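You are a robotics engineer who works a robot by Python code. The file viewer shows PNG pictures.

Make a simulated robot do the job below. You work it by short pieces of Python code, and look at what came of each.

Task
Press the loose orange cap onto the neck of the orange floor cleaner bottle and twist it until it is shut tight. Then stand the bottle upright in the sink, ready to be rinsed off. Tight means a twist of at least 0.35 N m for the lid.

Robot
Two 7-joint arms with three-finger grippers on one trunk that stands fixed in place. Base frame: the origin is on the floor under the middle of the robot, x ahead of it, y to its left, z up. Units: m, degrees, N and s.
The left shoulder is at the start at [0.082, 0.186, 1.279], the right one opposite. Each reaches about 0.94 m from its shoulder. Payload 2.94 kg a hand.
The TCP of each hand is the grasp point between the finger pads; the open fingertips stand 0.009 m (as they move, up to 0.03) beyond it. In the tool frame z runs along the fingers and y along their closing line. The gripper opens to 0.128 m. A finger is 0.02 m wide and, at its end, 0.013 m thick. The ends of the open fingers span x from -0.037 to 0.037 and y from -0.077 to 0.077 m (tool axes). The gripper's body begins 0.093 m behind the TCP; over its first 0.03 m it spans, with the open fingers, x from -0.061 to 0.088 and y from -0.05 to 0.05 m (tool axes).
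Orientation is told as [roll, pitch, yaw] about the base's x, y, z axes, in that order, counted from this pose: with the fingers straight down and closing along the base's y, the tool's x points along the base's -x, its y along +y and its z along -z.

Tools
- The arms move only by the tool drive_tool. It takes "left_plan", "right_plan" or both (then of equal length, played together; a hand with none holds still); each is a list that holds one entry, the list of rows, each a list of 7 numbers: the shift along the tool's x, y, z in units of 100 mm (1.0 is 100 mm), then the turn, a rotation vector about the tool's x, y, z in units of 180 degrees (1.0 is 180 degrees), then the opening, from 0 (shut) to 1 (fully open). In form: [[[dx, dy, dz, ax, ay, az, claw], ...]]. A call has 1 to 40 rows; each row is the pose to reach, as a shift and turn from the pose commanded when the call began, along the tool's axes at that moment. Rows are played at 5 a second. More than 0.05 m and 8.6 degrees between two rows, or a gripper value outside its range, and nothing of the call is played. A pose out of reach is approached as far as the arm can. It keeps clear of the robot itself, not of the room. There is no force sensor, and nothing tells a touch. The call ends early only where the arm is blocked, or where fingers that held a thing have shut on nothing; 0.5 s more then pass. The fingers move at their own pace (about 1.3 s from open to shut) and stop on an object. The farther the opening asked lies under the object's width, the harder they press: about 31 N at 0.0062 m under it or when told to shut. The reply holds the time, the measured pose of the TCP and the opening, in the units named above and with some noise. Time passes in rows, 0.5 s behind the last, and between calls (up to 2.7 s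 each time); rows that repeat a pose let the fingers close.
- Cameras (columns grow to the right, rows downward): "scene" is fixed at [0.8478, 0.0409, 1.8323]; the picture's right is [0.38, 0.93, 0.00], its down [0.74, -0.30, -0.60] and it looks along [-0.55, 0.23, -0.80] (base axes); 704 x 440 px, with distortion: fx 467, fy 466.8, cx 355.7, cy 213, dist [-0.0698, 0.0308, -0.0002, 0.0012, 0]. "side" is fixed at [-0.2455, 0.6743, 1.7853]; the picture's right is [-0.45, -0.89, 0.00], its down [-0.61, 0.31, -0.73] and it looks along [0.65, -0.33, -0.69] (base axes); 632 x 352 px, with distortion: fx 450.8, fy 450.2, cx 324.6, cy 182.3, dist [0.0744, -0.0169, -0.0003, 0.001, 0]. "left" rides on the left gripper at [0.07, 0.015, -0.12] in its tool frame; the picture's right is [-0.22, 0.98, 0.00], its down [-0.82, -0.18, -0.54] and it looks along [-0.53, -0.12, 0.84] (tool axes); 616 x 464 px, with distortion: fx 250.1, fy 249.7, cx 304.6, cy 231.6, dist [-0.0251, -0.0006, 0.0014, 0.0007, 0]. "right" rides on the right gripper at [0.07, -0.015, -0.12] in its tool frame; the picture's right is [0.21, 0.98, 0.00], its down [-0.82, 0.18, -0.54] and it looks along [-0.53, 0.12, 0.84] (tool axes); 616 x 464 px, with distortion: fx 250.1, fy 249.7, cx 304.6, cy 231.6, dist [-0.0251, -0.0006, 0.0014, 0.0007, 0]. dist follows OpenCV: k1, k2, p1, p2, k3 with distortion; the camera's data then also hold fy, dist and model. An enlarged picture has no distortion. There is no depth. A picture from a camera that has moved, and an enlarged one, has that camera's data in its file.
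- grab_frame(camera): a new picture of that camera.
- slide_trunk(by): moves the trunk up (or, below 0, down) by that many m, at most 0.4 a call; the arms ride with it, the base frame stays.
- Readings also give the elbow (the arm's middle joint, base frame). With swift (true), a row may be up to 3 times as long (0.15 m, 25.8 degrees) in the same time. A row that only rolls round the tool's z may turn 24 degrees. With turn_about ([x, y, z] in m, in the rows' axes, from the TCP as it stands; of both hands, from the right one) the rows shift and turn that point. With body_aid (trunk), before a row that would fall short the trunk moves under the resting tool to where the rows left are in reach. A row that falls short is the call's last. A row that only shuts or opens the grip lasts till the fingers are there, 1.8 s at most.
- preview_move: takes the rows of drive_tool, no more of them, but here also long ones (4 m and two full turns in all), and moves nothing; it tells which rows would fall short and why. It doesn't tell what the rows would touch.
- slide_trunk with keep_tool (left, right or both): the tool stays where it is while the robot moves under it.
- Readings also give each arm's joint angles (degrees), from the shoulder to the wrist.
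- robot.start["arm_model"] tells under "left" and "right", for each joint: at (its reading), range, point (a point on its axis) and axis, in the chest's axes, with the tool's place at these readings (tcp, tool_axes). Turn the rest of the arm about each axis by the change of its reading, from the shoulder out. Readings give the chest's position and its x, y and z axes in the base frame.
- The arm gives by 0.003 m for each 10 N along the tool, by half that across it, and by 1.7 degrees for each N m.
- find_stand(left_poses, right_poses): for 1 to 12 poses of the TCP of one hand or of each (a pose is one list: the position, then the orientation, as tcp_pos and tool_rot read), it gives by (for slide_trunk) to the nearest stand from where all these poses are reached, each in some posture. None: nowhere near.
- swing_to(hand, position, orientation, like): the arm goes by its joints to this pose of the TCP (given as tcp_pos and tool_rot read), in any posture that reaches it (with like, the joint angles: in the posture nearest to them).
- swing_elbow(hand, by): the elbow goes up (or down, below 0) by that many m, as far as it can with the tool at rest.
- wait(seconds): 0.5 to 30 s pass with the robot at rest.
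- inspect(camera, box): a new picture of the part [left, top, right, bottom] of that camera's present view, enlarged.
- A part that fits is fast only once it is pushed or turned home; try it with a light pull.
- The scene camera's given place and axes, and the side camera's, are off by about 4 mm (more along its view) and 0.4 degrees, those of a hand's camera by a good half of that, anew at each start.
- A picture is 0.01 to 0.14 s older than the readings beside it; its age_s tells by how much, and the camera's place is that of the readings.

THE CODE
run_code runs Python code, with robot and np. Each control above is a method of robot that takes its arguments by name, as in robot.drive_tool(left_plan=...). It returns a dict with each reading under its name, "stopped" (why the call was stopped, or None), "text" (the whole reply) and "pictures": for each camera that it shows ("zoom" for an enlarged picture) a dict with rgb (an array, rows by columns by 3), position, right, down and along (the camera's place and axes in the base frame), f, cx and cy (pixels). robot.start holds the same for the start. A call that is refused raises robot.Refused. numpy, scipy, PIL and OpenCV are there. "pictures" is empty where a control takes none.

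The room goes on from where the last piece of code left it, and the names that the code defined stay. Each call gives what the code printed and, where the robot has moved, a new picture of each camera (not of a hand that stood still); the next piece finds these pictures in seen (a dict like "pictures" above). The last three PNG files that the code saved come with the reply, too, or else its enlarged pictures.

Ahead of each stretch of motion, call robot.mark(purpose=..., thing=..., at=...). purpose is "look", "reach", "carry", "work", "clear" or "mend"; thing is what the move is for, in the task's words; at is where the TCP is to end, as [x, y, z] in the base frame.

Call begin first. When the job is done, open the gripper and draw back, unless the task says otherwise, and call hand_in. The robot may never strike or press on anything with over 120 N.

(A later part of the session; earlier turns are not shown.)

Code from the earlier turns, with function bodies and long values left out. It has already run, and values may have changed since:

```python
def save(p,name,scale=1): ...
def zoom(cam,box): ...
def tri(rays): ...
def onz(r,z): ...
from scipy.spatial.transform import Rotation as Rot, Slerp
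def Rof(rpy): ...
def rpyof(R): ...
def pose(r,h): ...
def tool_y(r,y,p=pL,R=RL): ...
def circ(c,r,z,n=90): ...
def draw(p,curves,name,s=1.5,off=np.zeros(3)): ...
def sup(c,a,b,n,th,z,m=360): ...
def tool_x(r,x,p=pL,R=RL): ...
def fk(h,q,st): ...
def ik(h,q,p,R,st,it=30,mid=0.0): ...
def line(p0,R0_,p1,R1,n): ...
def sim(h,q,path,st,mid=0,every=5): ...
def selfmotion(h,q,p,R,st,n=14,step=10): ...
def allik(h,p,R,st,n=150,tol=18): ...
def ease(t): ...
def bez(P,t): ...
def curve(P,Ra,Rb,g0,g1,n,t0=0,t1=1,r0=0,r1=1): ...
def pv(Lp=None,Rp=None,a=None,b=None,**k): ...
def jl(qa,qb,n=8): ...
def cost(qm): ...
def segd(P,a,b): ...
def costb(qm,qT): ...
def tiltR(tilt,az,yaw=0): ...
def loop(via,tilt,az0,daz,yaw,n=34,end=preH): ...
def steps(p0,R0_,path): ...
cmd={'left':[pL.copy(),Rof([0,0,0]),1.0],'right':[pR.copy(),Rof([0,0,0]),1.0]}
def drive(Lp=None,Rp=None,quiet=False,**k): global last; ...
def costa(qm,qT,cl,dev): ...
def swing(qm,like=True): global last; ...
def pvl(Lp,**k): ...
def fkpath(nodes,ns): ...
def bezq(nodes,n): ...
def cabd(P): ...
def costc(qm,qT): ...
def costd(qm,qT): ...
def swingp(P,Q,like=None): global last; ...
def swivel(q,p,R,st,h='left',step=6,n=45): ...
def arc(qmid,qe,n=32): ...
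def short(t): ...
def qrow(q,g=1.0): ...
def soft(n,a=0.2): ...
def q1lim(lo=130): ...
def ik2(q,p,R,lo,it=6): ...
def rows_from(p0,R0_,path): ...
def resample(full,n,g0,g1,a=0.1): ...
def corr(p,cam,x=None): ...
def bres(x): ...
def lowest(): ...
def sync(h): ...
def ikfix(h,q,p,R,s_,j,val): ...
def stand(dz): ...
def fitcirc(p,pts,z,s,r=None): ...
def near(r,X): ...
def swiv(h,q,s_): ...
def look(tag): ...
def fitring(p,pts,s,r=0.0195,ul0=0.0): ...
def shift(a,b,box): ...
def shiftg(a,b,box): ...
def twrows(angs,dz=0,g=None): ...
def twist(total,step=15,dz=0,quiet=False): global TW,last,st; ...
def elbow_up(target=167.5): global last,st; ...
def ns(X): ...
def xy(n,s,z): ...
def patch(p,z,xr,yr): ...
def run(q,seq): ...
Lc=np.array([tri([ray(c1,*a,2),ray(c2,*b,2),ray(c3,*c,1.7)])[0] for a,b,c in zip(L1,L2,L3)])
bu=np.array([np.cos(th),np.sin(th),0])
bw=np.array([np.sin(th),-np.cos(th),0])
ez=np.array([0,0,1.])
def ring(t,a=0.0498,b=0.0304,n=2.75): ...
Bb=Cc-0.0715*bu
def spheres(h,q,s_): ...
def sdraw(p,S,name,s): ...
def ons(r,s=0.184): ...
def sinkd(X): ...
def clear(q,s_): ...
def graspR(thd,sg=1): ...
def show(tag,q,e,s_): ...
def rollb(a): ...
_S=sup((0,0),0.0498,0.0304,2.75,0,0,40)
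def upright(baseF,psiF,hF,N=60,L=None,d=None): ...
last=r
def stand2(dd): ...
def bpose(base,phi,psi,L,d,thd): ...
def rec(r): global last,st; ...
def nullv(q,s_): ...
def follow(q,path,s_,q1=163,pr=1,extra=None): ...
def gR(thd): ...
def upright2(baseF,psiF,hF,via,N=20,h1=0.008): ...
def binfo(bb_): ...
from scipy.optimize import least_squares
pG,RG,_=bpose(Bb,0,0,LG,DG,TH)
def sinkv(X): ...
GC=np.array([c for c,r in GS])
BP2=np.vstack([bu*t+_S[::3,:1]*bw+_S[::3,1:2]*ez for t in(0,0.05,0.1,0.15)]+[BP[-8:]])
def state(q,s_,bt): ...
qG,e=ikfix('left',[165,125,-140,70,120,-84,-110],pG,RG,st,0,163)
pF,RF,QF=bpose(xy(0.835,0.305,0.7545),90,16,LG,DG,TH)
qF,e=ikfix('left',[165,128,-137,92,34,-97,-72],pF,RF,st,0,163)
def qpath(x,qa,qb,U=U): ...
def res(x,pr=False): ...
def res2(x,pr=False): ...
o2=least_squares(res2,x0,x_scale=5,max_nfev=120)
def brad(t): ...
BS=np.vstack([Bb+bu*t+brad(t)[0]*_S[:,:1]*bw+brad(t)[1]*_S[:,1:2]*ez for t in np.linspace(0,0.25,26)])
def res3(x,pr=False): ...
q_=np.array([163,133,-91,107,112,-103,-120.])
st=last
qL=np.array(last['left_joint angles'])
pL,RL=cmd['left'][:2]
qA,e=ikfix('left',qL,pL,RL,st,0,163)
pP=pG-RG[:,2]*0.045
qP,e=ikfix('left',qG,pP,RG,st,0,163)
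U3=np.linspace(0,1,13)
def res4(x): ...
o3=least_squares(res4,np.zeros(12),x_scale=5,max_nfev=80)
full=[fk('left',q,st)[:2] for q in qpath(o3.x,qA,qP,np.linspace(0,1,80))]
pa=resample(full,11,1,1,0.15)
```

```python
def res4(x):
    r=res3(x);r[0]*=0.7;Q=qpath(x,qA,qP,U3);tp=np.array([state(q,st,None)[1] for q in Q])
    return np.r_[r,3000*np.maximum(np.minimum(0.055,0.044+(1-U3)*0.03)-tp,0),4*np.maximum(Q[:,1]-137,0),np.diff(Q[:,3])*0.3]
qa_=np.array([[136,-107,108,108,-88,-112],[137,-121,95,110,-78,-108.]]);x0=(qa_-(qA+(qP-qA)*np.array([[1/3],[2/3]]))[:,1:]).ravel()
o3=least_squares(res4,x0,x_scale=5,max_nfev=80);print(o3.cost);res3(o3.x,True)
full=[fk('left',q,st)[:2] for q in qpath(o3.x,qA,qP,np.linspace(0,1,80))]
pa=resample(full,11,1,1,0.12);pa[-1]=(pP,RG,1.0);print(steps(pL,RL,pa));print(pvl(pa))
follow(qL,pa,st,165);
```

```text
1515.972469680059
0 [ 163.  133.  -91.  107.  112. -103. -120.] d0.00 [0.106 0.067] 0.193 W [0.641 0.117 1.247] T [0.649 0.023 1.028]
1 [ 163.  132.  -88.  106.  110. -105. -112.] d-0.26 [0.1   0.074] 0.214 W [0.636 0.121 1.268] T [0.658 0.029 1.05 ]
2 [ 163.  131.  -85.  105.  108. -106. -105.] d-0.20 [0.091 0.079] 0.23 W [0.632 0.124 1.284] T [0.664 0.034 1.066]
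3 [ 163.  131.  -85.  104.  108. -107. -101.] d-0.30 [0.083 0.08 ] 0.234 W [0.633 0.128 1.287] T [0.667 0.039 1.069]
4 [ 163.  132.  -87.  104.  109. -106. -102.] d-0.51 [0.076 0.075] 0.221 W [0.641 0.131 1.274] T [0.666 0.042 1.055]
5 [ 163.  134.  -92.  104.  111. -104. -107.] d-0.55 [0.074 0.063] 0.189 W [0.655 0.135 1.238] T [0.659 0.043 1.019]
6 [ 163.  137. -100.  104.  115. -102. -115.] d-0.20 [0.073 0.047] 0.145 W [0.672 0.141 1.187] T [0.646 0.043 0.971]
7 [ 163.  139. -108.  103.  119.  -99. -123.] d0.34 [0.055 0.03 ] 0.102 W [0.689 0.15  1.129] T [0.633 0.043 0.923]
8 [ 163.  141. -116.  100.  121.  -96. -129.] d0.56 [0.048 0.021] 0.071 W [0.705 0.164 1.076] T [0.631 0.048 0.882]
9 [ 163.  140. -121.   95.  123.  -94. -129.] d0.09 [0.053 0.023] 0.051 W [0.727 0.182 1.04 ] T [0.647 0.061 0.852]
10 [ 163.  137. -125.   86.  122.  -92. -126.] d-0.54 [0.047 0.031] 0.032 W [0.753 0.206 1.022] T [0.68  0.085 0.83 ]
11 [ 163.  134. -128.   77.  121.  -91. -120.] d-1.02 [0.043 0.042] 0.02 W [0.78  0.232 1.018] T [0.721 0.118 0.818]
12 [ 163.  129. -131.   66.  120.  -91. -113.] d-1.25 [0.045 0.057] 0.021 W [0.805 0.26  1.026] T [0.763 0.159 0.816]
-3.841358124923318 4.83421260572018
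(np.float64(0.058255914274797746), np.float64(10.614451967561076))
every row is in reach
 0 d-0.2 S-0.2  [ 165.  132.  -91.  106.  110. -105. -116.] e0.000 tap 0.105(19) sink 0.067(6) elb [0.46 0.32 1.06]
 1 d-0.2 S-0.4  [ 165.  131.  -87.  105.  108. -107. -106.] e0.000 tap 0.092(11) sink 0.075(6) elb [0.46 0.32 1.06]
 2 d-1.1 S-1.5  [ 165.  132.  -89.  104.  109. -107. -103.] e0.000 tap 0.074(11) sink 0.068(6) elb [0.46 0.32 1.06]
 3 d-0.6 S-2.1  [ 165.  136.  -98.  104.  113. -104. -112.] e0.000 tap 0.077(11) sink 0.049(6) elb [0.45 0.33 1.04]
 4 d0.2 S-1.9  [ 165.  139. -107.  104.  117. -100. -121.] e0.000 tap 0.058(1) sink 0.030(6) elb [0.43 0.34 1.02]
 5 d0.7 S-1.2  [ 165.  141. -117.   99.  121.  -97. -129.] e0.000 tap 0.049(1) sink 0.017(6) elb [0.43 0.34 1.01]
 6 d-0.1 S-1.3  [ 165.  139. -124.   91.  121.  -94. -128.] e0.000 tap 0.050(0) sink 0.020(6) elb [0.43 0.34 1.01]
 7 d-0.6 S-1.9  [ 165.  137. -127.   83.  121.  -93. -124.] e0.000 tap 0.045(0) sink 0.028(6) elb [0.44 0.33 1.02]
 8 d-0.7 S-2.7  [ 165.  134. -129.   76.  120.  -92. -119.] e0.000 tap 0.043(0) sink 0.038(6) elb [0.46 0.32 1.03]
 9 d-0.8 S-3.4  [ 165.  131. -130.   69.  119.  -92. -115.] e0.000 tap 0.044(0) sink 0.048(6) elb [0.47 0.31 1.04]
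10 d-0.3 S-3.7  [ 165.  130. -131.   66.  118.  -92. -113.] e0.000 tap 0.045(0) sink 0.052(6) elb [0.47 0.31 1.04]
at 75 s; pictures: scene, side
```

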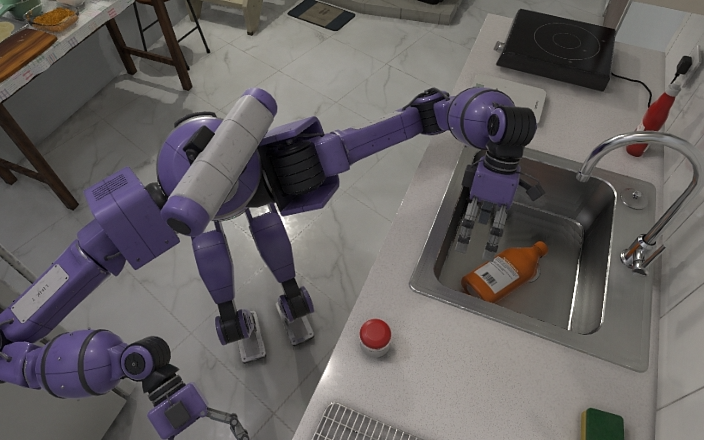

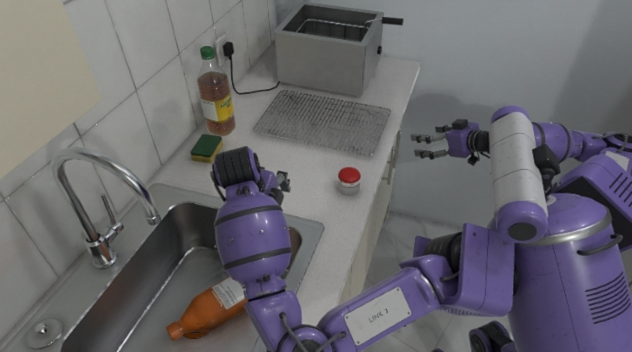

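```python
def wpath(Ws,Ra,Rb,N=60,f=lambda u:u):
    S=Slerp([0,1],Rot.from_matrix([Ra,Rb]));return [(bez(Ws,u)+0.238*S(f(u)).as_matrix()[:,2],S(f(u)).as_matrix()) for u in np.linspace(0,1,N+1)]
pP=pG-RG[:,2]*0.04
W0=pL-0.238*RL[:,2];W1=pP-0.238*RG[:,2]
def bcl(pa): return ['b%.3f'%(np.linalg.norm((w[0]+GC[-3:]@w[1].T)[:,None]-BS[None],axis=2).min()-0.012) for w in pa]
for vs in ([xy(0.68,0.12,1.12),xy(0.73,0.16,1.02)],[xy(0.67,0.13,1.15),xy(0.71,0.22,1.04)]):
    full=wpath([W0,*vs,W1],RL,RG);pa=resample(full,11,1,1,0.12);print(steps(pL,RL,pa));follow(qL,pa,st,164,1,bcl(pa))
```

```text
(np.float64(0.034107418802718545), np.float64(6.216404462741468))
 0 d-0.6 S-0.6 b0.180 [ 164.  134.  -94.  107.  111. -102. -119.] e0.000 tap 0.104(19) sink 0.061(6) elb [0.45 0.32 1.05]
 1 d-1.4 S-2.1 b0.150 [ 164.  136.  -98.  108.  110.  -99. -117.] e0.000 tap 0.097(1) sink 0.052(6) elb [0.45 0.33 1.04]
 2 d-1.4 S-3.4 b0.119 [ 164.  137. -103.  107.  108.  -97. -115.] e0.000 tap 0.080(1) sink 0.043(6) elb [0.44 0.33 1.03]
 3 d-1.1 S-4.6 b0.090 [ 164.  138. -108.  106.  107.  -94. -113.] e0.000 tap 0.066(1) sink 0.025(25) elb [0.44 0.34 1.03]
 4 d-0.9 S-5.4 b0.064 [ 164.  139. -113.  103.  107.  -92. -112.] e0.000 tap 0.049(1) sink 0.015(25) elb [0.43 0.34 1.02]
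 5 d-0.5 S-5.9 b0.043 [ 164.  139. -117.   99.  107.  -90. -111.] e0.000 tap 0.038(1) sink 0.026(25) elb [0.43 0.34 1.02]
 6 d-0.1 S-6.0 b0.029 [ 164.  138. -120.   94.  108.  -89. -110.] e0.000 tap 0.035(1) sink 0.028(6) elb [0.44 0.33 1.02]
 7 d0.3 S-5.7 b0.022 [ 164.  137. -124.   87.  110.  -88. -110.] e0.000 tap 0.036(0) sink 0.032(6) elb [0.44 0.33 1.02]
 8 d0.7 S-5.0 b0.019 [ 164.  135. -127.   80.  113.  -88. -111.] e0.000 tap 0.035(0) sink 0.038(6) elb [0.45 0.32 1.03]
 9 d1.2 S-3.8 b0.017 [ 164.  131. -130.   71.  117.  -90. -112.] e0.000 tap 0.042(0) sink 0.048(6) elb [0.47 0.31 1.04]
10 d0.7 S-3.1 b0.018 [ 164.  130. -132.   67.  119.  -90. -113.] e0.000 tap 0.048(0) sink 0.054(6) elb [0.47 0.31 1.05]
(np.float64(0.03272905676218899), np.float64(5.965882999095602))
 0 d-0.6 S-0.6 b0.182 [ 164.  134.  -93.  107.  111. -103. -119.] e0.000 tap 0.104(19) sink 0.061(6) elb [0.45 0.32 1.05]
 1 d-1.4 S-2.1 b0.155 [ 164.  136.  -97.  108.  110. -101. -116.] e0.000 tap 0.093(11) sink 0.050(6) elb [0.44 0.33 1.04]
 2 d-1.3 S-3.4 b0.129 [ 164.  138. -101.  107.  109.  -99. -114.] e0.000 tap 0.079(1) sink 0.039(6) elb [0.43 0.34 1.03]
 3 d-1.2 S-4.5 b0.106 [ 164.  140. -105.  105.  108.  -98. -113.] e0.000 tap 0.065(1) sink 0.030(6) elb [0.43 0.34 1.02]
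 4 d-0.9 S-5.4 b0.086 [ 164.  142. -109.  103.  107.  -96. -112.] e0.000 tap 0.051(1) sink 0.022(6) elb [0.42 0.34 1.01]
 5 d-0.6 S-6.0 b0.070 [ 164.  142. -112.   99.  107.  -95. -112.] e0.000 tap 0.041(1) sink 0.018(6) elb [0.42 0.34 1.01]
 6 d-0.1 S-6.1 b0.054 [ 164.  142. -116.   93.  107.  -94. -111.] e0.000 tap 0.040(1) sink 0.018(6) elb [0.42 0.34 1.01]
 7 d0.5 S-5.6 b0.033 [ 164.  140. -119.   87.  109.  -93. -111.] e0.000 tap 0.038(0) sink 0.022(6) elb [0.43 0.34 1.01]
 8 d1.2 S-4.4 b0.019 [ 164.  137. -123.   79.  111.  -92. -111.] e0.000 tap 0.039(0) sink 0.031(6) elb [0.44 0.33 1.02]
 9 d2.2 S-2.2 b0.015 [ 164.  132. -129.   71.  116.  -91. -112.] e0.000 tap 0.044(0) sink 0.046(6) elb [0.46 0.32 1.04]
10 d1.3 S-0.9 b0.018 [ 164.  130. -132.   67.  119.  -90. -113.] e0.000 tap 0.048(0) sink 0.054(6) elb [0.47 0.31 1.05]
at 75 s; pictures: none, as the robot has not moved
```

```python
from scipy.optimize import minimize
def evalp(x):
    full=wpath([W0,xy(*x[:3]),xy(*x[3:6]),W1],RL,RG,16);q=qA.copy();o_=[]
    for p,R in full[1:]:
        q,e=ikfix('left',q,p,R,st,0,163);s=state(q,st,None);o_.append((s[1]-0.004,s[2],np.linalg.norm((p+GC[-3:]@R.T)[:,None]-BS[None],axis=2).min()-0.012+0.016,0.03+(138.5-q[1])*0.005))
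    return -np.min(o_)+0.01*np.sum((x-x0)**2)*10
x0=np.array([0.70,0.15,1.15,0.70,0.15,1.02])
o4=minimize(evalp,x0,method='Nelder-Mead',options=dict(maxfev=350,initial_simplex=np.vstack([x0,x0+0.02*np.eye(6)])));print(o4.fun,o4.x)
full=wpath([W0,xy(*o4.x[:3]),xy(*o4.x[3:6]),W1],RL,RG);pa=resample(full,11,1,1,0.12);print(steps(pL,RL,pa));follow(qL,pa,st,163,1,bcl(pa));print(pvl(pa))
```

```text
-0.029193627886292404 [0.7267 0.1818 1.1483 0.6916 0.1184 1.0144]
(np.float64(0.035071147044830935), np.float64(6.394326905434374))
 0 d-0.6 S-0.6 b0.183 [ 163.  134.  -93.  106.  111. -103. -120.] e0.000 tap 0.098(19) sink 0.064(6) elb [0.45 0.33 1.05]
 1 d-1.4 S-2.0 b0.157 [ 163.  135.  -97.  104.  110. -101. -120.] e0.000 tap 0.079(11) sink 0.055(6) elb [0.45 0.33 1.04]
 2 d-1.3 S-3.3 b0.127 [ 163.  137. -101.  103.  109.  -99. -119.] e0.000 tap 0.060(1) sink 0.047(6) elb [0.44 0.33 1.04]
 3 d-1.1 S-4.4 b0.097 [ 163.  138. -106.  101.  108.  -96. -116.] e0.000 tap 0.046(1) sink 0.040(6) elb [0.44 0.34 1.03]
 4 d-0.8 S-5.2 b0.069 [ 163.  138. -111.  100.  108.  -93. -113.] e0.000 tap 0.036(1) sink 0.029(25) elb [0.43 0.34 1.03]
 5 d-0.5 S-5.6 b0.047 [ 163.  139. -116.   98.  108.  -90. -111.] e0.000 tap 0.033(1) sink 0.031(6) elb [0.43 0.34 1.02]
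 6 d-0.1 S-5.8 b0.031 [ 163.  138. -120.   94.  109.  -88. -109.] e0.000 tap 0.037(1) sink 0.030(6) elb [0.44 0.34 1.02]
 7 d0.3 S-5.5 b0.023 [ 163.  137. -123.   89.  111.  -87. -108.] e0.000 tap 0.041(0) sink 0.032(6) elb [0.44 0.33 1.02]
 8 d0.8 S-4.7 b0.019 [ 163.  135. -126.   81.  114.  -88. -109.] e0.000 tap 0.038(0) sink 0.040(6) elb [0.45 0.32 1.03]
 9 d1.3 S-3.4 b0.016 [ 163.  131. -130.   71.  118.  -89. -111.] e0.000 tap 0.043(0) sink 0.051(6) elb [0.47 0.31 1.04]
10 d0.7 S-2.7 b0.018 [ 163.  130. -131.   67.  120.  -90. -113.] e0.000 tap 0.048(0) sink 0.056(6) elb [0.47 0.31 1.05]
every row is in reach
at 75 s; pictures: scene, side
```

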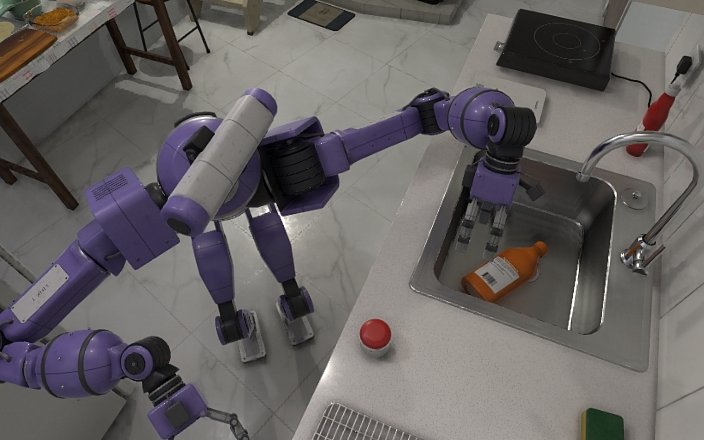

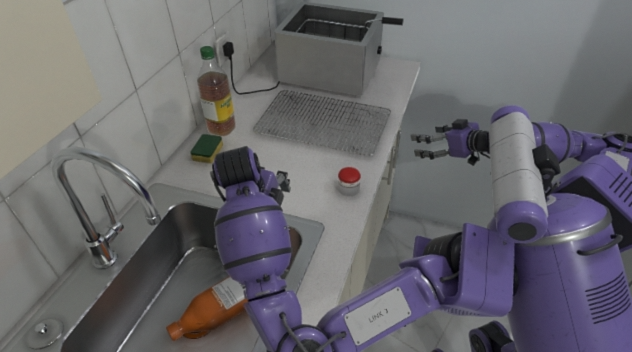

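```python
robot.mark(purpose='mend',thing='orange floor cleaner bottle',at=np.round(pG,3).tolist())
rec(robot.swing_elbow(hand='left',by=-0.016))
if last['left_joint angles'][0]>166:
    r=drive(pa);st=last
    if r['stopped']: sync('left')
```

```text
clock: 75.4
left_tcp_pos: [0.4404, 0.4773, 1.0314]
left_tool_rot: [23.5, 1.6, -133.6]
left_opening: 0.1281
left_joint angles: [168.1, 133.3, -93.5, 106.8, 110.6, -105.5, -119.3]
left_elbow: [0.0976, 0.5482, 1.0467]
right_tcp_pos: [0.6348, -0.1501, 0.8954]
right_tool_rot: [0.1, -65.3, 17.0]
right_opening: 0.1085
right_joint angles: [63.8, 80.8, -23.5, 139.2, -152.1, 61.5, -115.8]
right_elbow: [0.2865, -0.5184, 0.9495]
trunk travel left (down, up): [-0.231, 0.316]
chest position: [0.0879, 0.0002, 1.0316]
chest axes: [[0.788, 0.0, -0.6156], [0.0, 1.0, 0.0001], [0.6156, 0.0, 0.788]] None
clock: 78.0
left_tcp_pos: [0.4295, 0.6523, 0.8103]
left_tool_rot: [6.9, -27.1, -82.0]
left_opening: 0.1281
left_joint angles: [169.7, 131.2, -133.5, 65.3, 115.8, -92.4, -112.3]
left_elbow: [0.1129, 0.5515, 1.0372]
right_tcp_pos: [0.6348, -0.1505, 0.8963]
right_tool_rot: [0.1, -65.2, 17.1]
right_opening: 0.1085
right_joint angles: [63.5, 80.5, -23.8, 139.0, -152.7, 61.2, -115.8]
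right_elbow: [0.2845, -0.5153, 0.9502]
left joints allow a turn about the tool's z of: [60.0, -20.0]
trunk travel left (down, up): [-0.231, 0.316]
chest position: [0.0875, -0.0002, 1.0344]
chest axes: [[0.7896, 0.0, -0.6136], [0.0, 1.0, 0.0], [0.6136, 0.0, 0.7896]]
left err mm [ 1.3  2.8 -0.9] deg [-0.24 -0.19  0.33] open 0.1281
right err mm [ 0.6 -2.5  0.5] deg [-0.01 -0.11 -0.09] open 0.1085
at 78 s; pictures: scene, left, side
```

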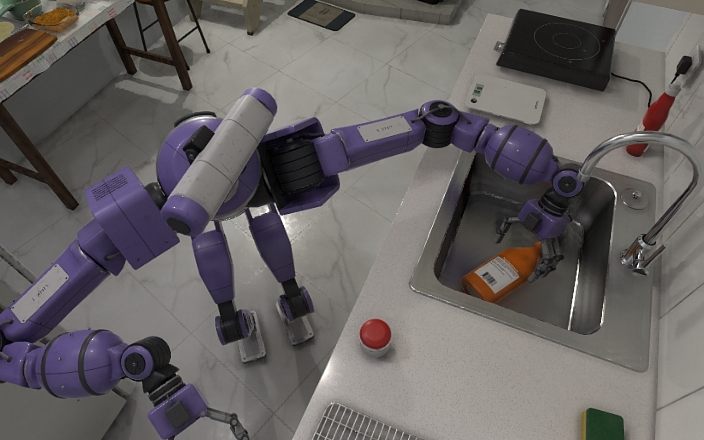

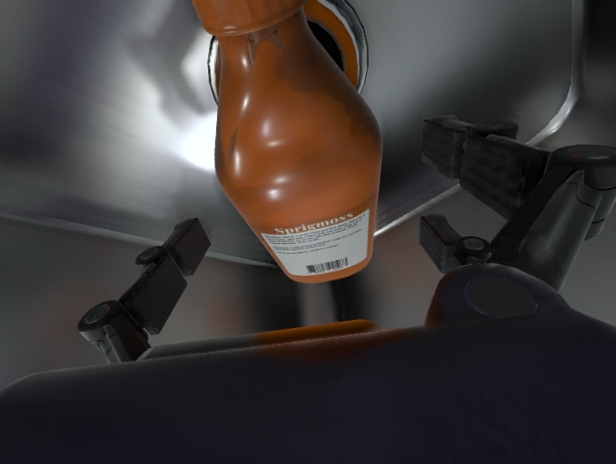

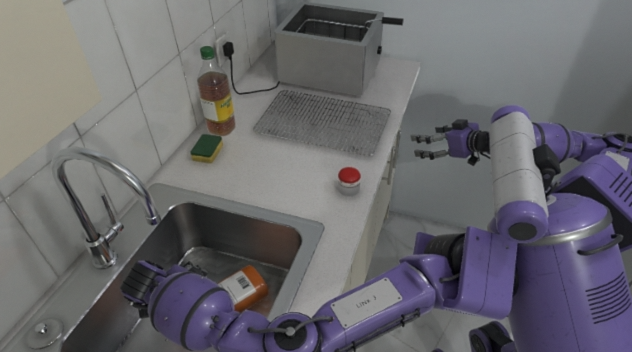

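```python
pl=robot.grab_frame(camera='left');hl=corr(pl['pictures']['left'],'left');print(pl['text'][:200])
Pm,Rm=pose(pl,'left') if 'left_tcp_pos' in pl else pose(last,'left')
pads=[Pm+np.array([[x0_,y,0.009],[x1_,y,0.009],[x1_,y,-0.021],[x0_,y,-0.021],[x0_,y,0.009]])@Rm.T for x0_,x1_,y in((0.017,0.037,0.064),(-0.017,-0.037,0.064),(-0.01,0.01,-0.064))]
cur=[ring(-0.0715),ring(0.0505),ring(0.083),ring(0.1555,0.0195,0.0195,2),np.vstack([Lc[:4],Lc[:1]])]+pads
draw(hl,cur,'o1.png',2.2)
z3=zoom('scene',[450,150,620,310]);draw(corr(z3,'scene'),cur,'o3.png',2);
```

```text
taken
at 78 s; pictures: o1.png, o3.png
```

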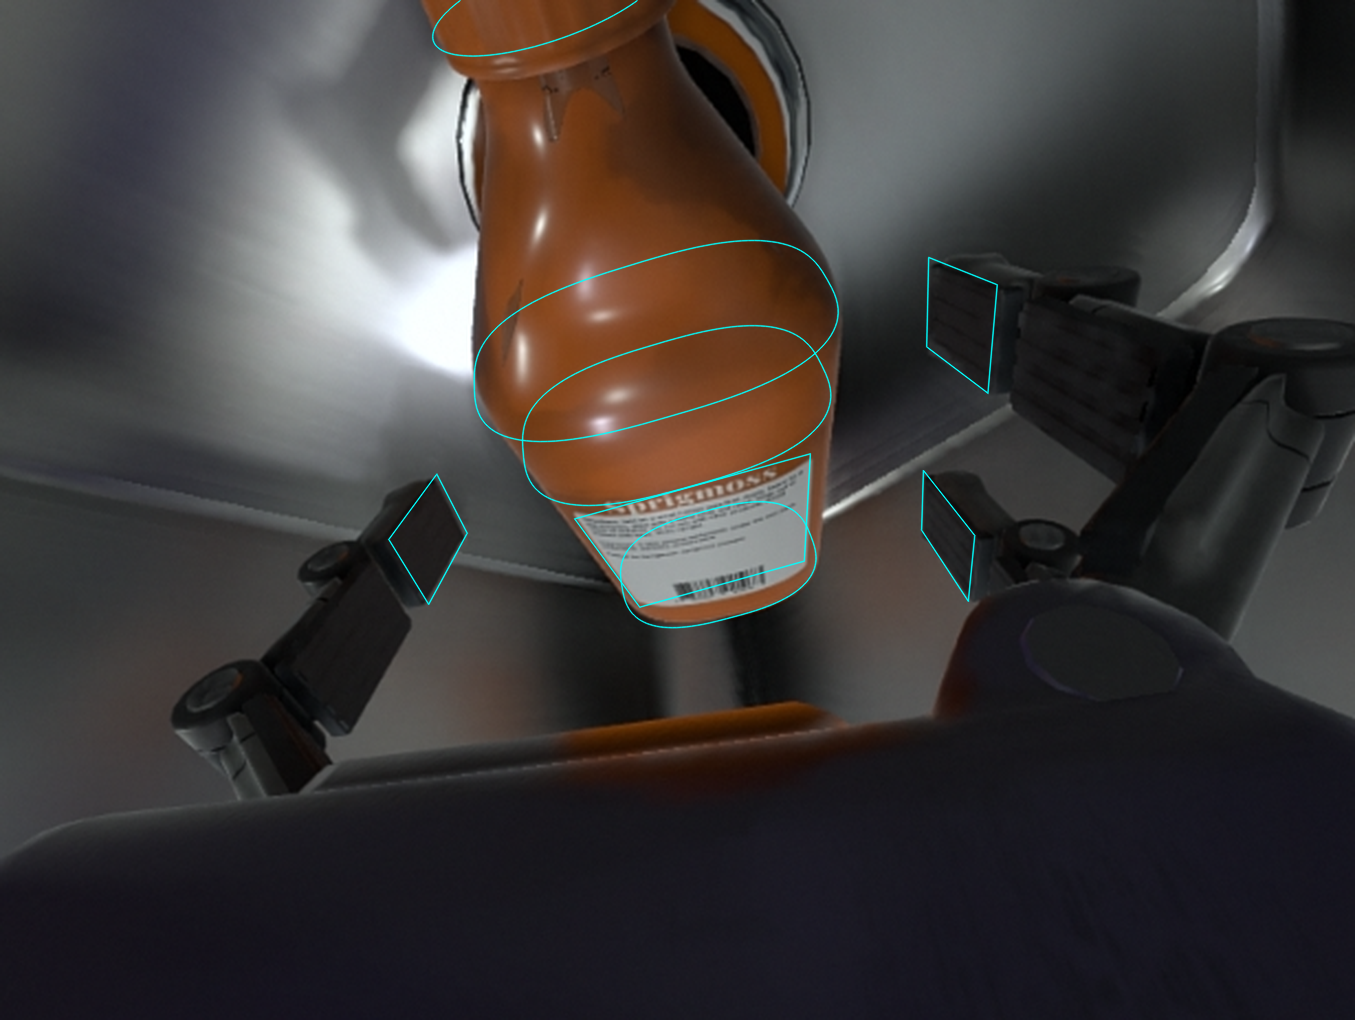

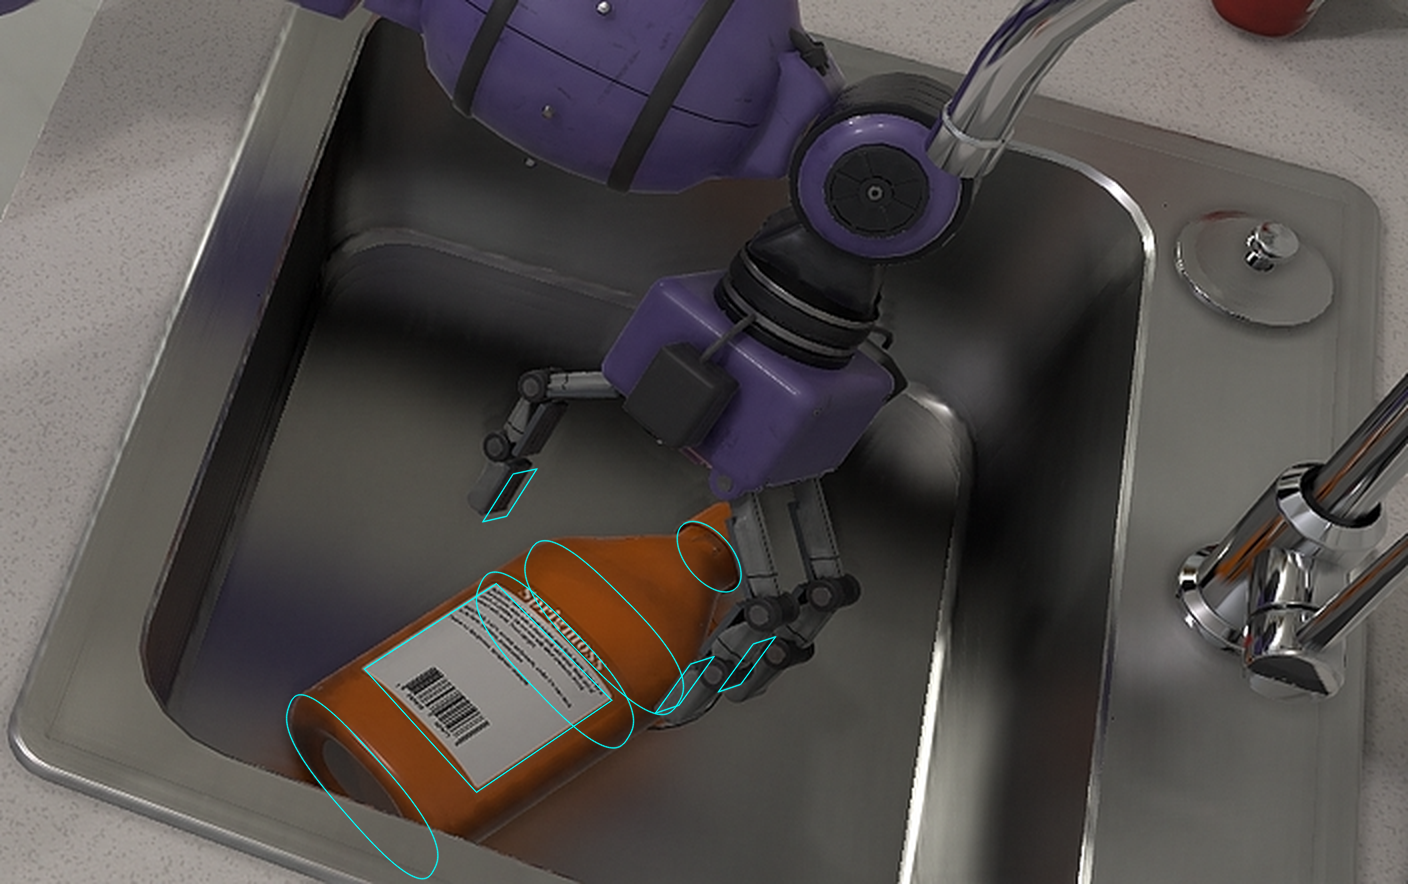

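```python
pL,RL=cmd['left'][:2];pGc=pG-bu*0.003-bw*0.0005+ez*0.001
pa=[(pL+(pGc-pL)*u,RG,1.0) for u in (0.3,0.7,0.95,1.0)]+[(pGc,RG,0.0)]
print(pvl(pa))
robot.mark(purpose='mend',thing='orange floor cleaner bottle',at=np.round(pGc,3).tolist())
r=drive(pa);st=last
```

```text
every row is in reach
clock: 80.3
left_tcp_pos: [0.435, 0.6298, 0.7758]
left_tool_rot: [6.5, -26.8, -82.0]
left_opening: 0.0984
left_joint angles: [165.6, 130.8, -136.8, 70.5, 119.5, -85.1, -111.2]
left_elbow: [0.1133, 0.5534, 1.0379]
right_tcp_pos: [0.6349, -0.1498, 0.8951]
right_tool_rot: [0.2, -65.2, 16.9]
right_opening: 0.1085
right_joint angles: [64.1, 81.0, -23.3, 139.3, -151.7, 61.6, -115.8]
right_elbow: [0.2866, -0.5127, 0.9505]
left joints allow a turn about the tool's z of: [60.0, -20.0]
trunk travel left (down, up): [-0.231, 0.316]
chest position: [0.0878, 0.0002, 1.0299]
chest axes: [[0.7866, 0.0, -0.6174], [0.0, 1.0, 0.0], [0.6174, 0.0, 0.7866]]
left err mm [-0.3  0.5 -1. ] deg [0.01 0.21 0.15] open 0.0984
right err mm [ 0.7 -1.8 -0.7] deg [ 0.03 -0.1  -0.2 ] open 0.1085
at 80 s; pictures: scene, left, side
```

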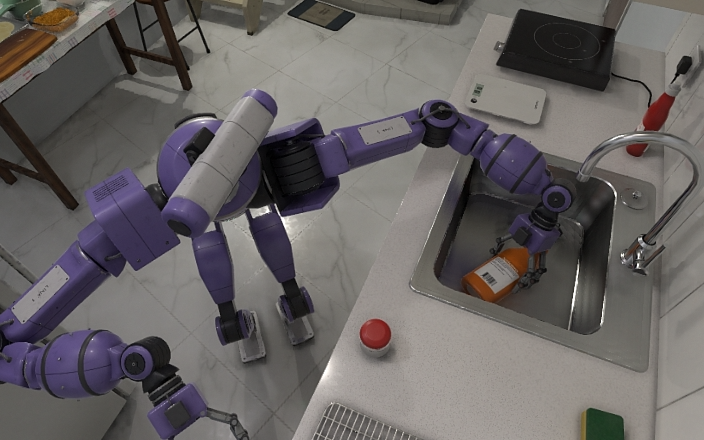

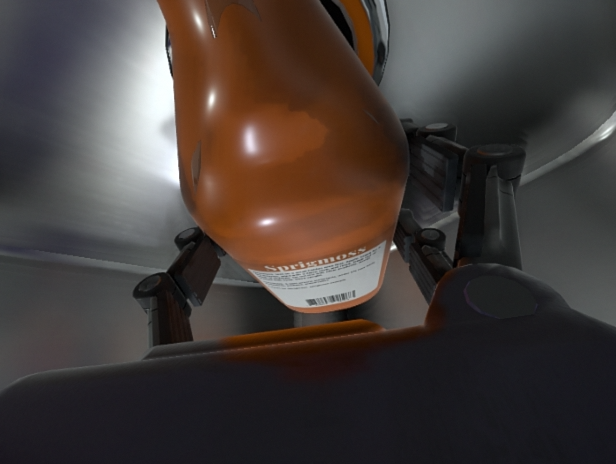

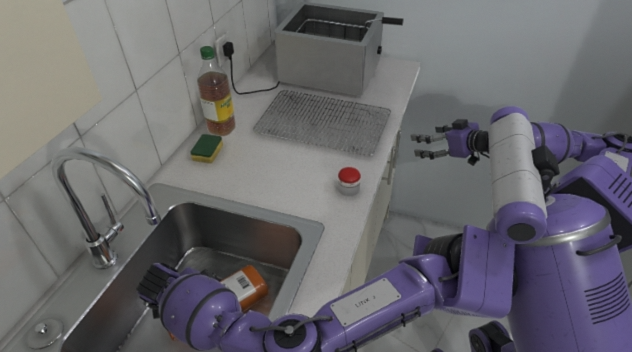

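```python
pl=robot.grab_frame(camera='left');refL=corr(pl['pictures']['left'],'left');PgM,RgM=pose(last,'left')
refZ=zoom('left',[200,200,420,340]);save(refZ,'refz.png',1.5)
draw(refL,cur[:5],'o1.png',2)
qL=np.array(last['left_joint angles']);pL,RL=cmd['left'][:2]
UU=np.linspace(0,1,121);full=[fk('left',q,st)[:2] for q in qpath(o2.x,qG,qF,UU)]
d0=pL-full[0][0];d1=pF-full[-1][0]+ez*0.002
r0=Rot.from_matrix(RL@full[0][1].T).as_rotvec();r1=Rot.from_matrix(RF@full[-1][1].T).as_rotvec()
full=[(p+d0*(1-u)+d1*u+ez*0.004*min(1,u/0.03)*(1-u),Rot.from_rotvec(r0*(1-u)+r1*u).as_matrix()@R) for (p,R),u in zip(full,UU)]
BT=(Bb+BP2-PgM)@RgM
pa=resample(full,24,0,0,0.1);print(steps(pL,RL,pa),d0,d1)
ex=['wall%.3f fl%.3f up%.0f'%(sinkv(w[0]+BT@w[1].T).min(),(w[0]+BT@w[1].T)[:,2].min()-0.7395,np.degrees(np.arcsin(min(1,(w[1]@RgM.T@bu)[2])))) for w in pa]
follow(qL,pa,st,164,1,ex);print(pvl(pa));sim('left',qL,pa,st,0,3);paU=pa
```

```text
(np.float64(0.028972678892714644), np.float64(6.06652841559738)) [ 0.0006 -0.0033  0.0057] [ 0.0003 -0.0003  0.0065]
 0 d-0.1 S-0.1 wall0.042 fl0.003 up0 [ 164.  130. -136.   71.  120.  -85. -112.] e0.000 tap 0.066(0) sink 0.049(6) elb [0.47 0.31 1.04]
 1 d-0.4 S-0.5 wall0.037 fl0.007 up2 [ 164.  128. -136.   72.  119.  -86. -112.] e0.000 tap 0.053(0) sink 0.055(6) elb [0.48 0.3  1.05]
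 2 d-0.5 S-1.0 wall0.031 fl0.011 up4 [ 164.  126. -136.   74.  117.  -88. -113.] e0.000 tap 0.039(0) sink 0.063(6) elb [0.48 0.3  1.06]
 3 d-0.4 S-1.4 wall0.027 fl0.014 up6 [ 164.  124. -135.   75.  116.  -90. -115.] e0.000 tap 0.034(0) sink 0.063(25) elb [0.49 0.29 1.06]
 4 d-0.4 S-1.8 wall0.025 fl0.017 up8 [ 164.  121. -135.   77.  114.  -92. -116.] e0.000 tap 0.033(1) sink 0.052(25) elb [0.5  0.28 1.07]
 5 d-0.3 S-2.1 wall0.025 fl0.020 up10 [ 164.  119. -135.   78.  111.  -94. -116.] e0.000 tap 0.030(2) sink 0.042(25) elb [0.51 0.27 1.08]
 6 d-0.2 S-2.3 wall0.026 fl0.022 up14 [ 164.  116. -135.   79.  108.  -95. -116.] e0.000 tap 0.029(2) sink 0.031(22) elb [0.52 0.25 1.09]
 7 d-0.1 S-2.4 wall0.025 fl0.019 up19 [ 164.  114. -134.   79.  104.  -95. -112.] e0.000 tap 0.029(2) sink 0.028(22) elb [0.52 0.25 1.1 ]
 8 d-0.1 S-2.4 wall0.026 fl0.016 up25 [ 164.  113. -134.   79.  100.  -94. -108.] e0.000 tap 0.031(2) sink 0.029(22) elb [0.52 0.24 1.1 ]
 9 d-0.1 S-2.5 wall0.030 fl0.015 up30 [ 164.  111. -134.   79.   96.  -94. -104.] e0.000 tap 0.037(2) sink 0.029(22) elb [0.53 0.23 1.11]
10 d-0.1 S-2.6 wall0.037 fl0.016 up36 [ 164.  110. -134.   80.   91.  -95. -101.] e0.000 tap 0.046(2) sink 0.029(22) elb [0.53 0.22 1.12]
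11 d-0.1 S-2.7 wall0.037 fl0.017 up41 [ 164.  108. -134.   81.   86.  -96.  -99.] e0.000 tap 0.056(2) sink 0.033(22) elb [0.53 0.22 1.12]
12 d-0.0 S-2.7 wall0.047 fl0.020 up46 [ 164.  108. -134.   82.   81.  -97.  -98.] e0.000 tap 0.061(3) sink 0.040(22) elb [0.54 0.21 1.12]
13 d-0.0 S-2.7 wall0.060 fl0.024 up50 [ 164.  108. -134.   83.   76.  -99.  -97.] e0.000 tap 0.065(3) sink 0.043(24) elb [0.54 0.21 1.12]
14 d-0.0 S-2.8 wall0.055 fl0.028 up54 [ 164.  108. -135.   85.   70. -101.  -97.] e0.000 tap 0.068(3) sink 0.038(24) elb [0.54 0.22 1.12]
15 d-0.0 S-2.8 wall0.051 fl0.034 up57 [ 164.  109. -135.   86.   64. -103.  -97.] e0.000 tap 0.069(3) sink 0.034(24) elb [0.53 0.22 1.12]
16 d-0.1 S-2.9 wall0.050 fl0.041 up61 [ 164.  112. -135.   88.   56. -105.  -96.] e0.000 tap 0.070(19) sink 0.031(24) elb [0.53 0.23 1.11]
17 d0.1 S-2.8 wall0.051 fl0.041 up66 [ 164.  116. -134.   91.   49. -105.  -94.] e0.000 tap 0.058(19) sink 0.030(24) elb [0.52 0.26 1.09]
18 d0.2 S-2.5 wall0.053 fl0.035 up71 [ 164.  121. -132.   93.   45. -104.  -91.] e0.000 tap 0.056(11) sink 0.031(24) elb [0.5  0.27 1.08]
19 d0.1 S-2.4 wall0.057 fl0.029 up76 [ 164.  125. -131.   94.   42. -103.  -87.] e0.000 tap 0.051(11) sink 0.032(24) elb [0.49 0.29 1.06]
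20 d-0.4 S-2.9 wall0.059 fl0.023 up80 [ 164.  127. -132.   94.   38. -102.  -82.] e0.000 tap 0.057(11) sink 0.033(24) elb [0.48 0.3  1.05]
21 d-0.8 S-3.7 wall0.061 fl0.020 up85 [ 164.  128. -134.   94.   34. -101.  -77.] e0.000 tap 0.068(11) sink 0.032(24) elb [0.48 0.3  1.05]
22 d-0.6 S-4.3 wall0.054 fl0.019 up89 [ 164.  128. -136.   93.   32. -100.  -74.] e0.000 tap 0.076(11) sink 0.032(24) elb [0.48 0.3  1.05]
23 d-0.2 S-4.5 wall0.051 fl0.019 up90 [ 164.  128. -137.   93.   31. -100.  -73.] e0.000 tap 0.078(11) sink 0.032(24) elb [0.48 0.3  1.05]
every row is in reach
2 [0.444 0.61  0.794] [ 165.  126. -136.   74.  117.  -89. -113.] elb [0.133 0.552 1.054] 0.0
5 [0.458 0.585 0.818] [ 163.  119. -135.   78.  112.  -94. -116.] elb [0.171 0.548 1.084] 0.0
8 [0.489 0.608 0.842] [ 163.  113. -133.   79.  100.  -94. -108.] elb [0.201 0.54  1.105] 0.0
11 [0.507 0.639 0.868] [ 163.  109. -132.   81.   86.  -96.  -99.] elb [0.224 0.532 1.121] 0.0
14 [0.493 0.68  0.893] [ 162.  108. -133.   85.   70. -101.  -97.] elb [0.226 0.532 1.121] 0.0
17 [0.446 0.736 0.911] [ 163.  116. -133.   91.   49. -105.  -94.] elb [0.184 0.545 1.094] 0.0
20 [0.398 0.776 0.889] [ 163.  127. -131.   94.   39. -101.  -82.] elb [0.129 0.551 1.056] 0.0
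23 [0.377 0.801 0.878] [ 161.  127. -136.   93.   32. -100.  -71.] elb [0.125 0.551 1.054] 0.0
at 80 s; pictures: scene, side, refz.png, o1.png
```

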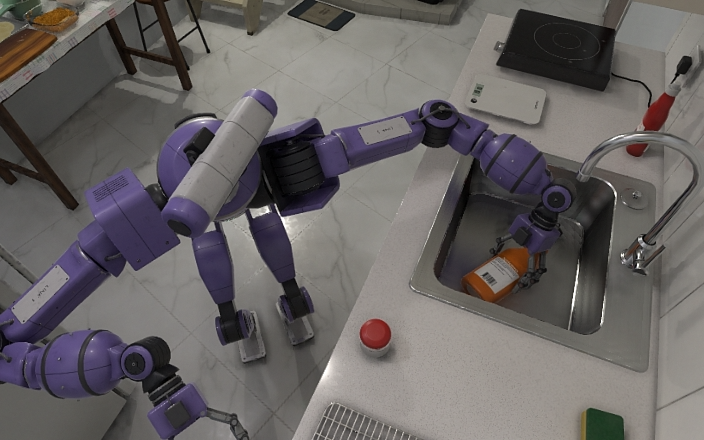

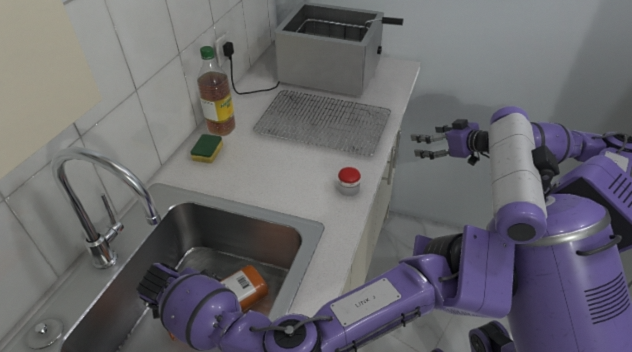

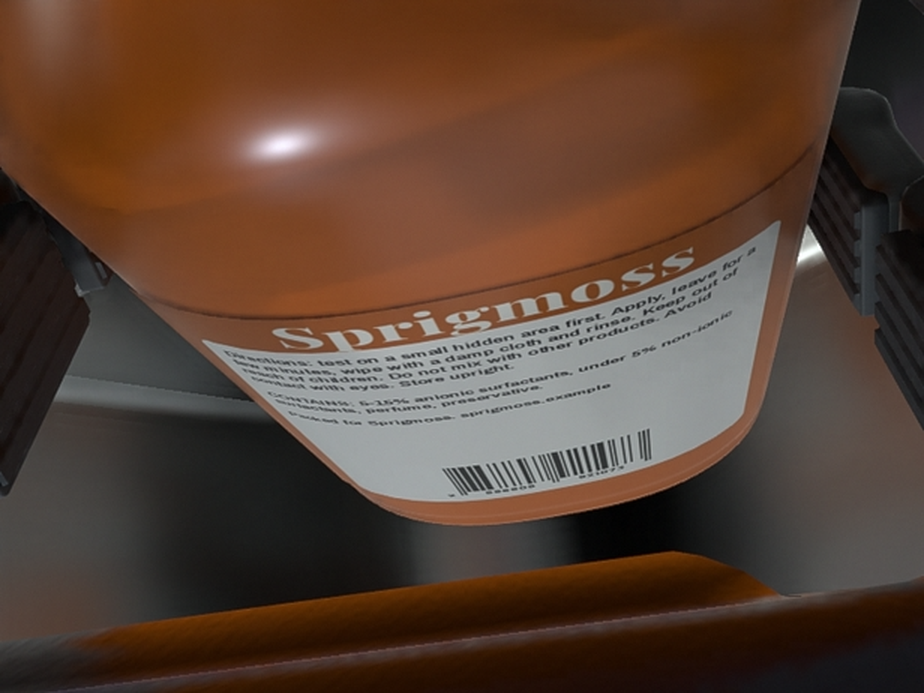

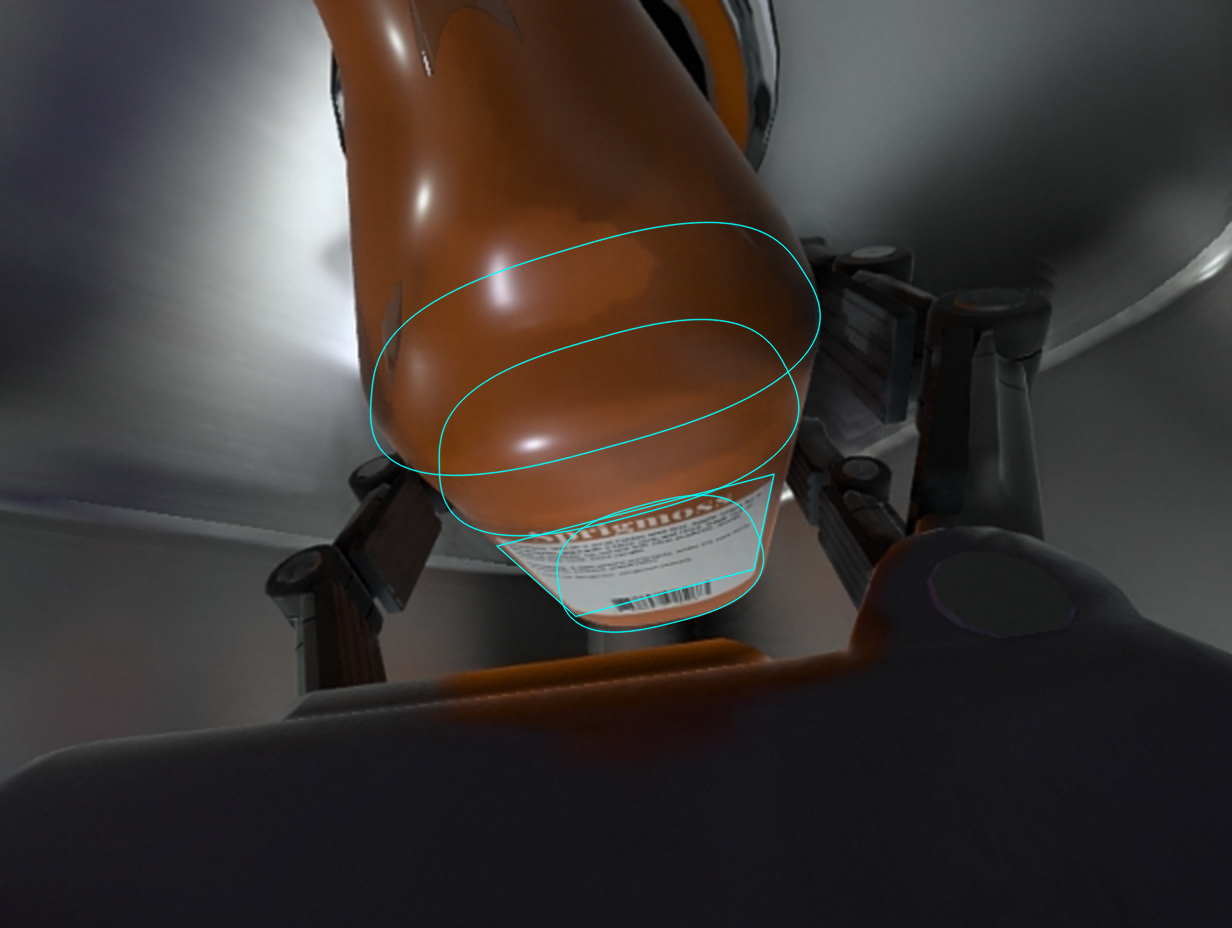

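```python
pEnd=pF-ez*0.015
robot.mark(purpose='mend',thing='orange floor cleaner bottle',at=np.round(pEnd,3).tolist())
r=drive(paU[:4]);st=last
if r['stopped']: sync('left')
z_=zoom('left',[200,200,420,340]);save(z_,'z.png',1.5)
```

```text
clock: 81.6
left_tcp_pos: [0.4486, 0.5982, 0.8003]
left_tool_rot: [0.9, -21.1, -94.6]
left_opening: 0.1007
left_joint angles: [163.0, 123.7, -135.4, 75.5, 116.0, -89.5, -114.4]
left_elbow: [0.1457, 0.5505, 1.0671]
right_tcp_pos: [0.6349, -0.1499, 0.895]
right_tool_rot: [0.2, -65.2, 16.9]
right_opening: 0.1085
right_joint angles: [63.7, 80.7, -23.6, 139.1, -152.2, 61.4, -115.8]
right_elbow: [0.2876, -0.5152, 0.9512]
left joints allow a turn about the tool's z of: [50.0, -20.0]
trunk travel left (down, up): [-0.231, 0.316]
chest position: [0.0877, -0.0001, 1.032]
chest axes: [[0.7882, 0.0001, -0.6155], [0.0, 1.0, 0.0001], [0.6155, -0.0001, 0.7882]]
left err mm [ 0.  -1.8 -1.1] deg [0.13 0.07 0.43] open 0.1007
right err mm [ 0.7 -1.9 -0.8] deg [ 0.03 -0.1  -0.2 ] open 0.1085
at 82 s; pictures: scene, left, side, z.png
```

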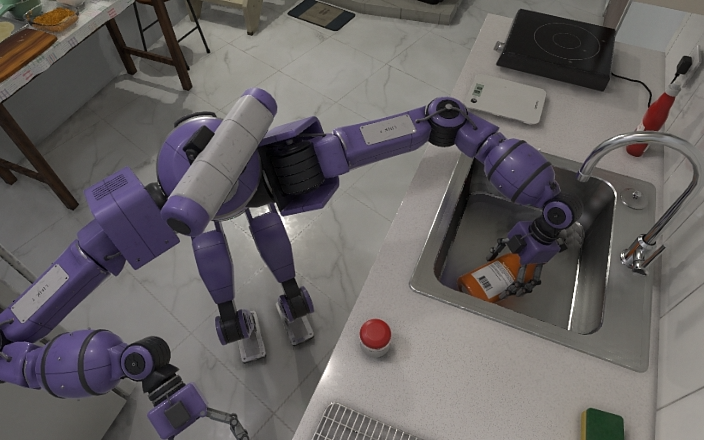

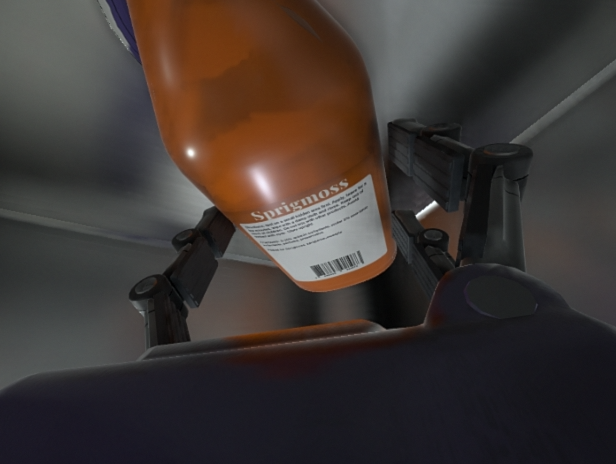

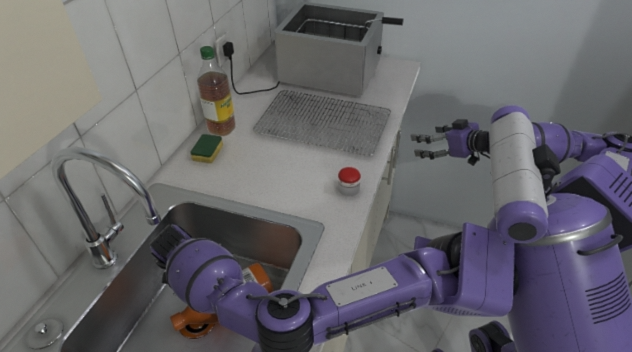

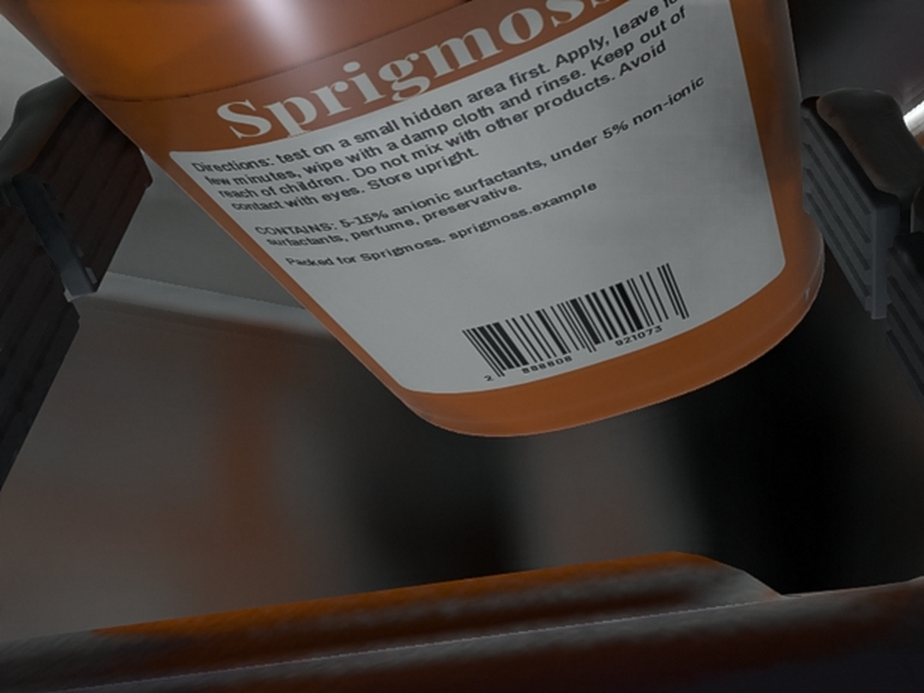

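```python
y1=zoom('left',[130,60,490,330]);save(y1,'y1.png',2);y3=zoom('scene',[450,215,570,315]);save(y3,'y3.png',2);y2=zoom('side',[150,250,290,350]);save(y2,'y2.png',2)
print([w[2] for w in paU[:4]])
```

```text
[np.float64(0.0), np.float64(0.0), np.float64(0.0), np.float64(0.0)]
at 82 s; pictures: y1.png, y3.png, y2.png
```

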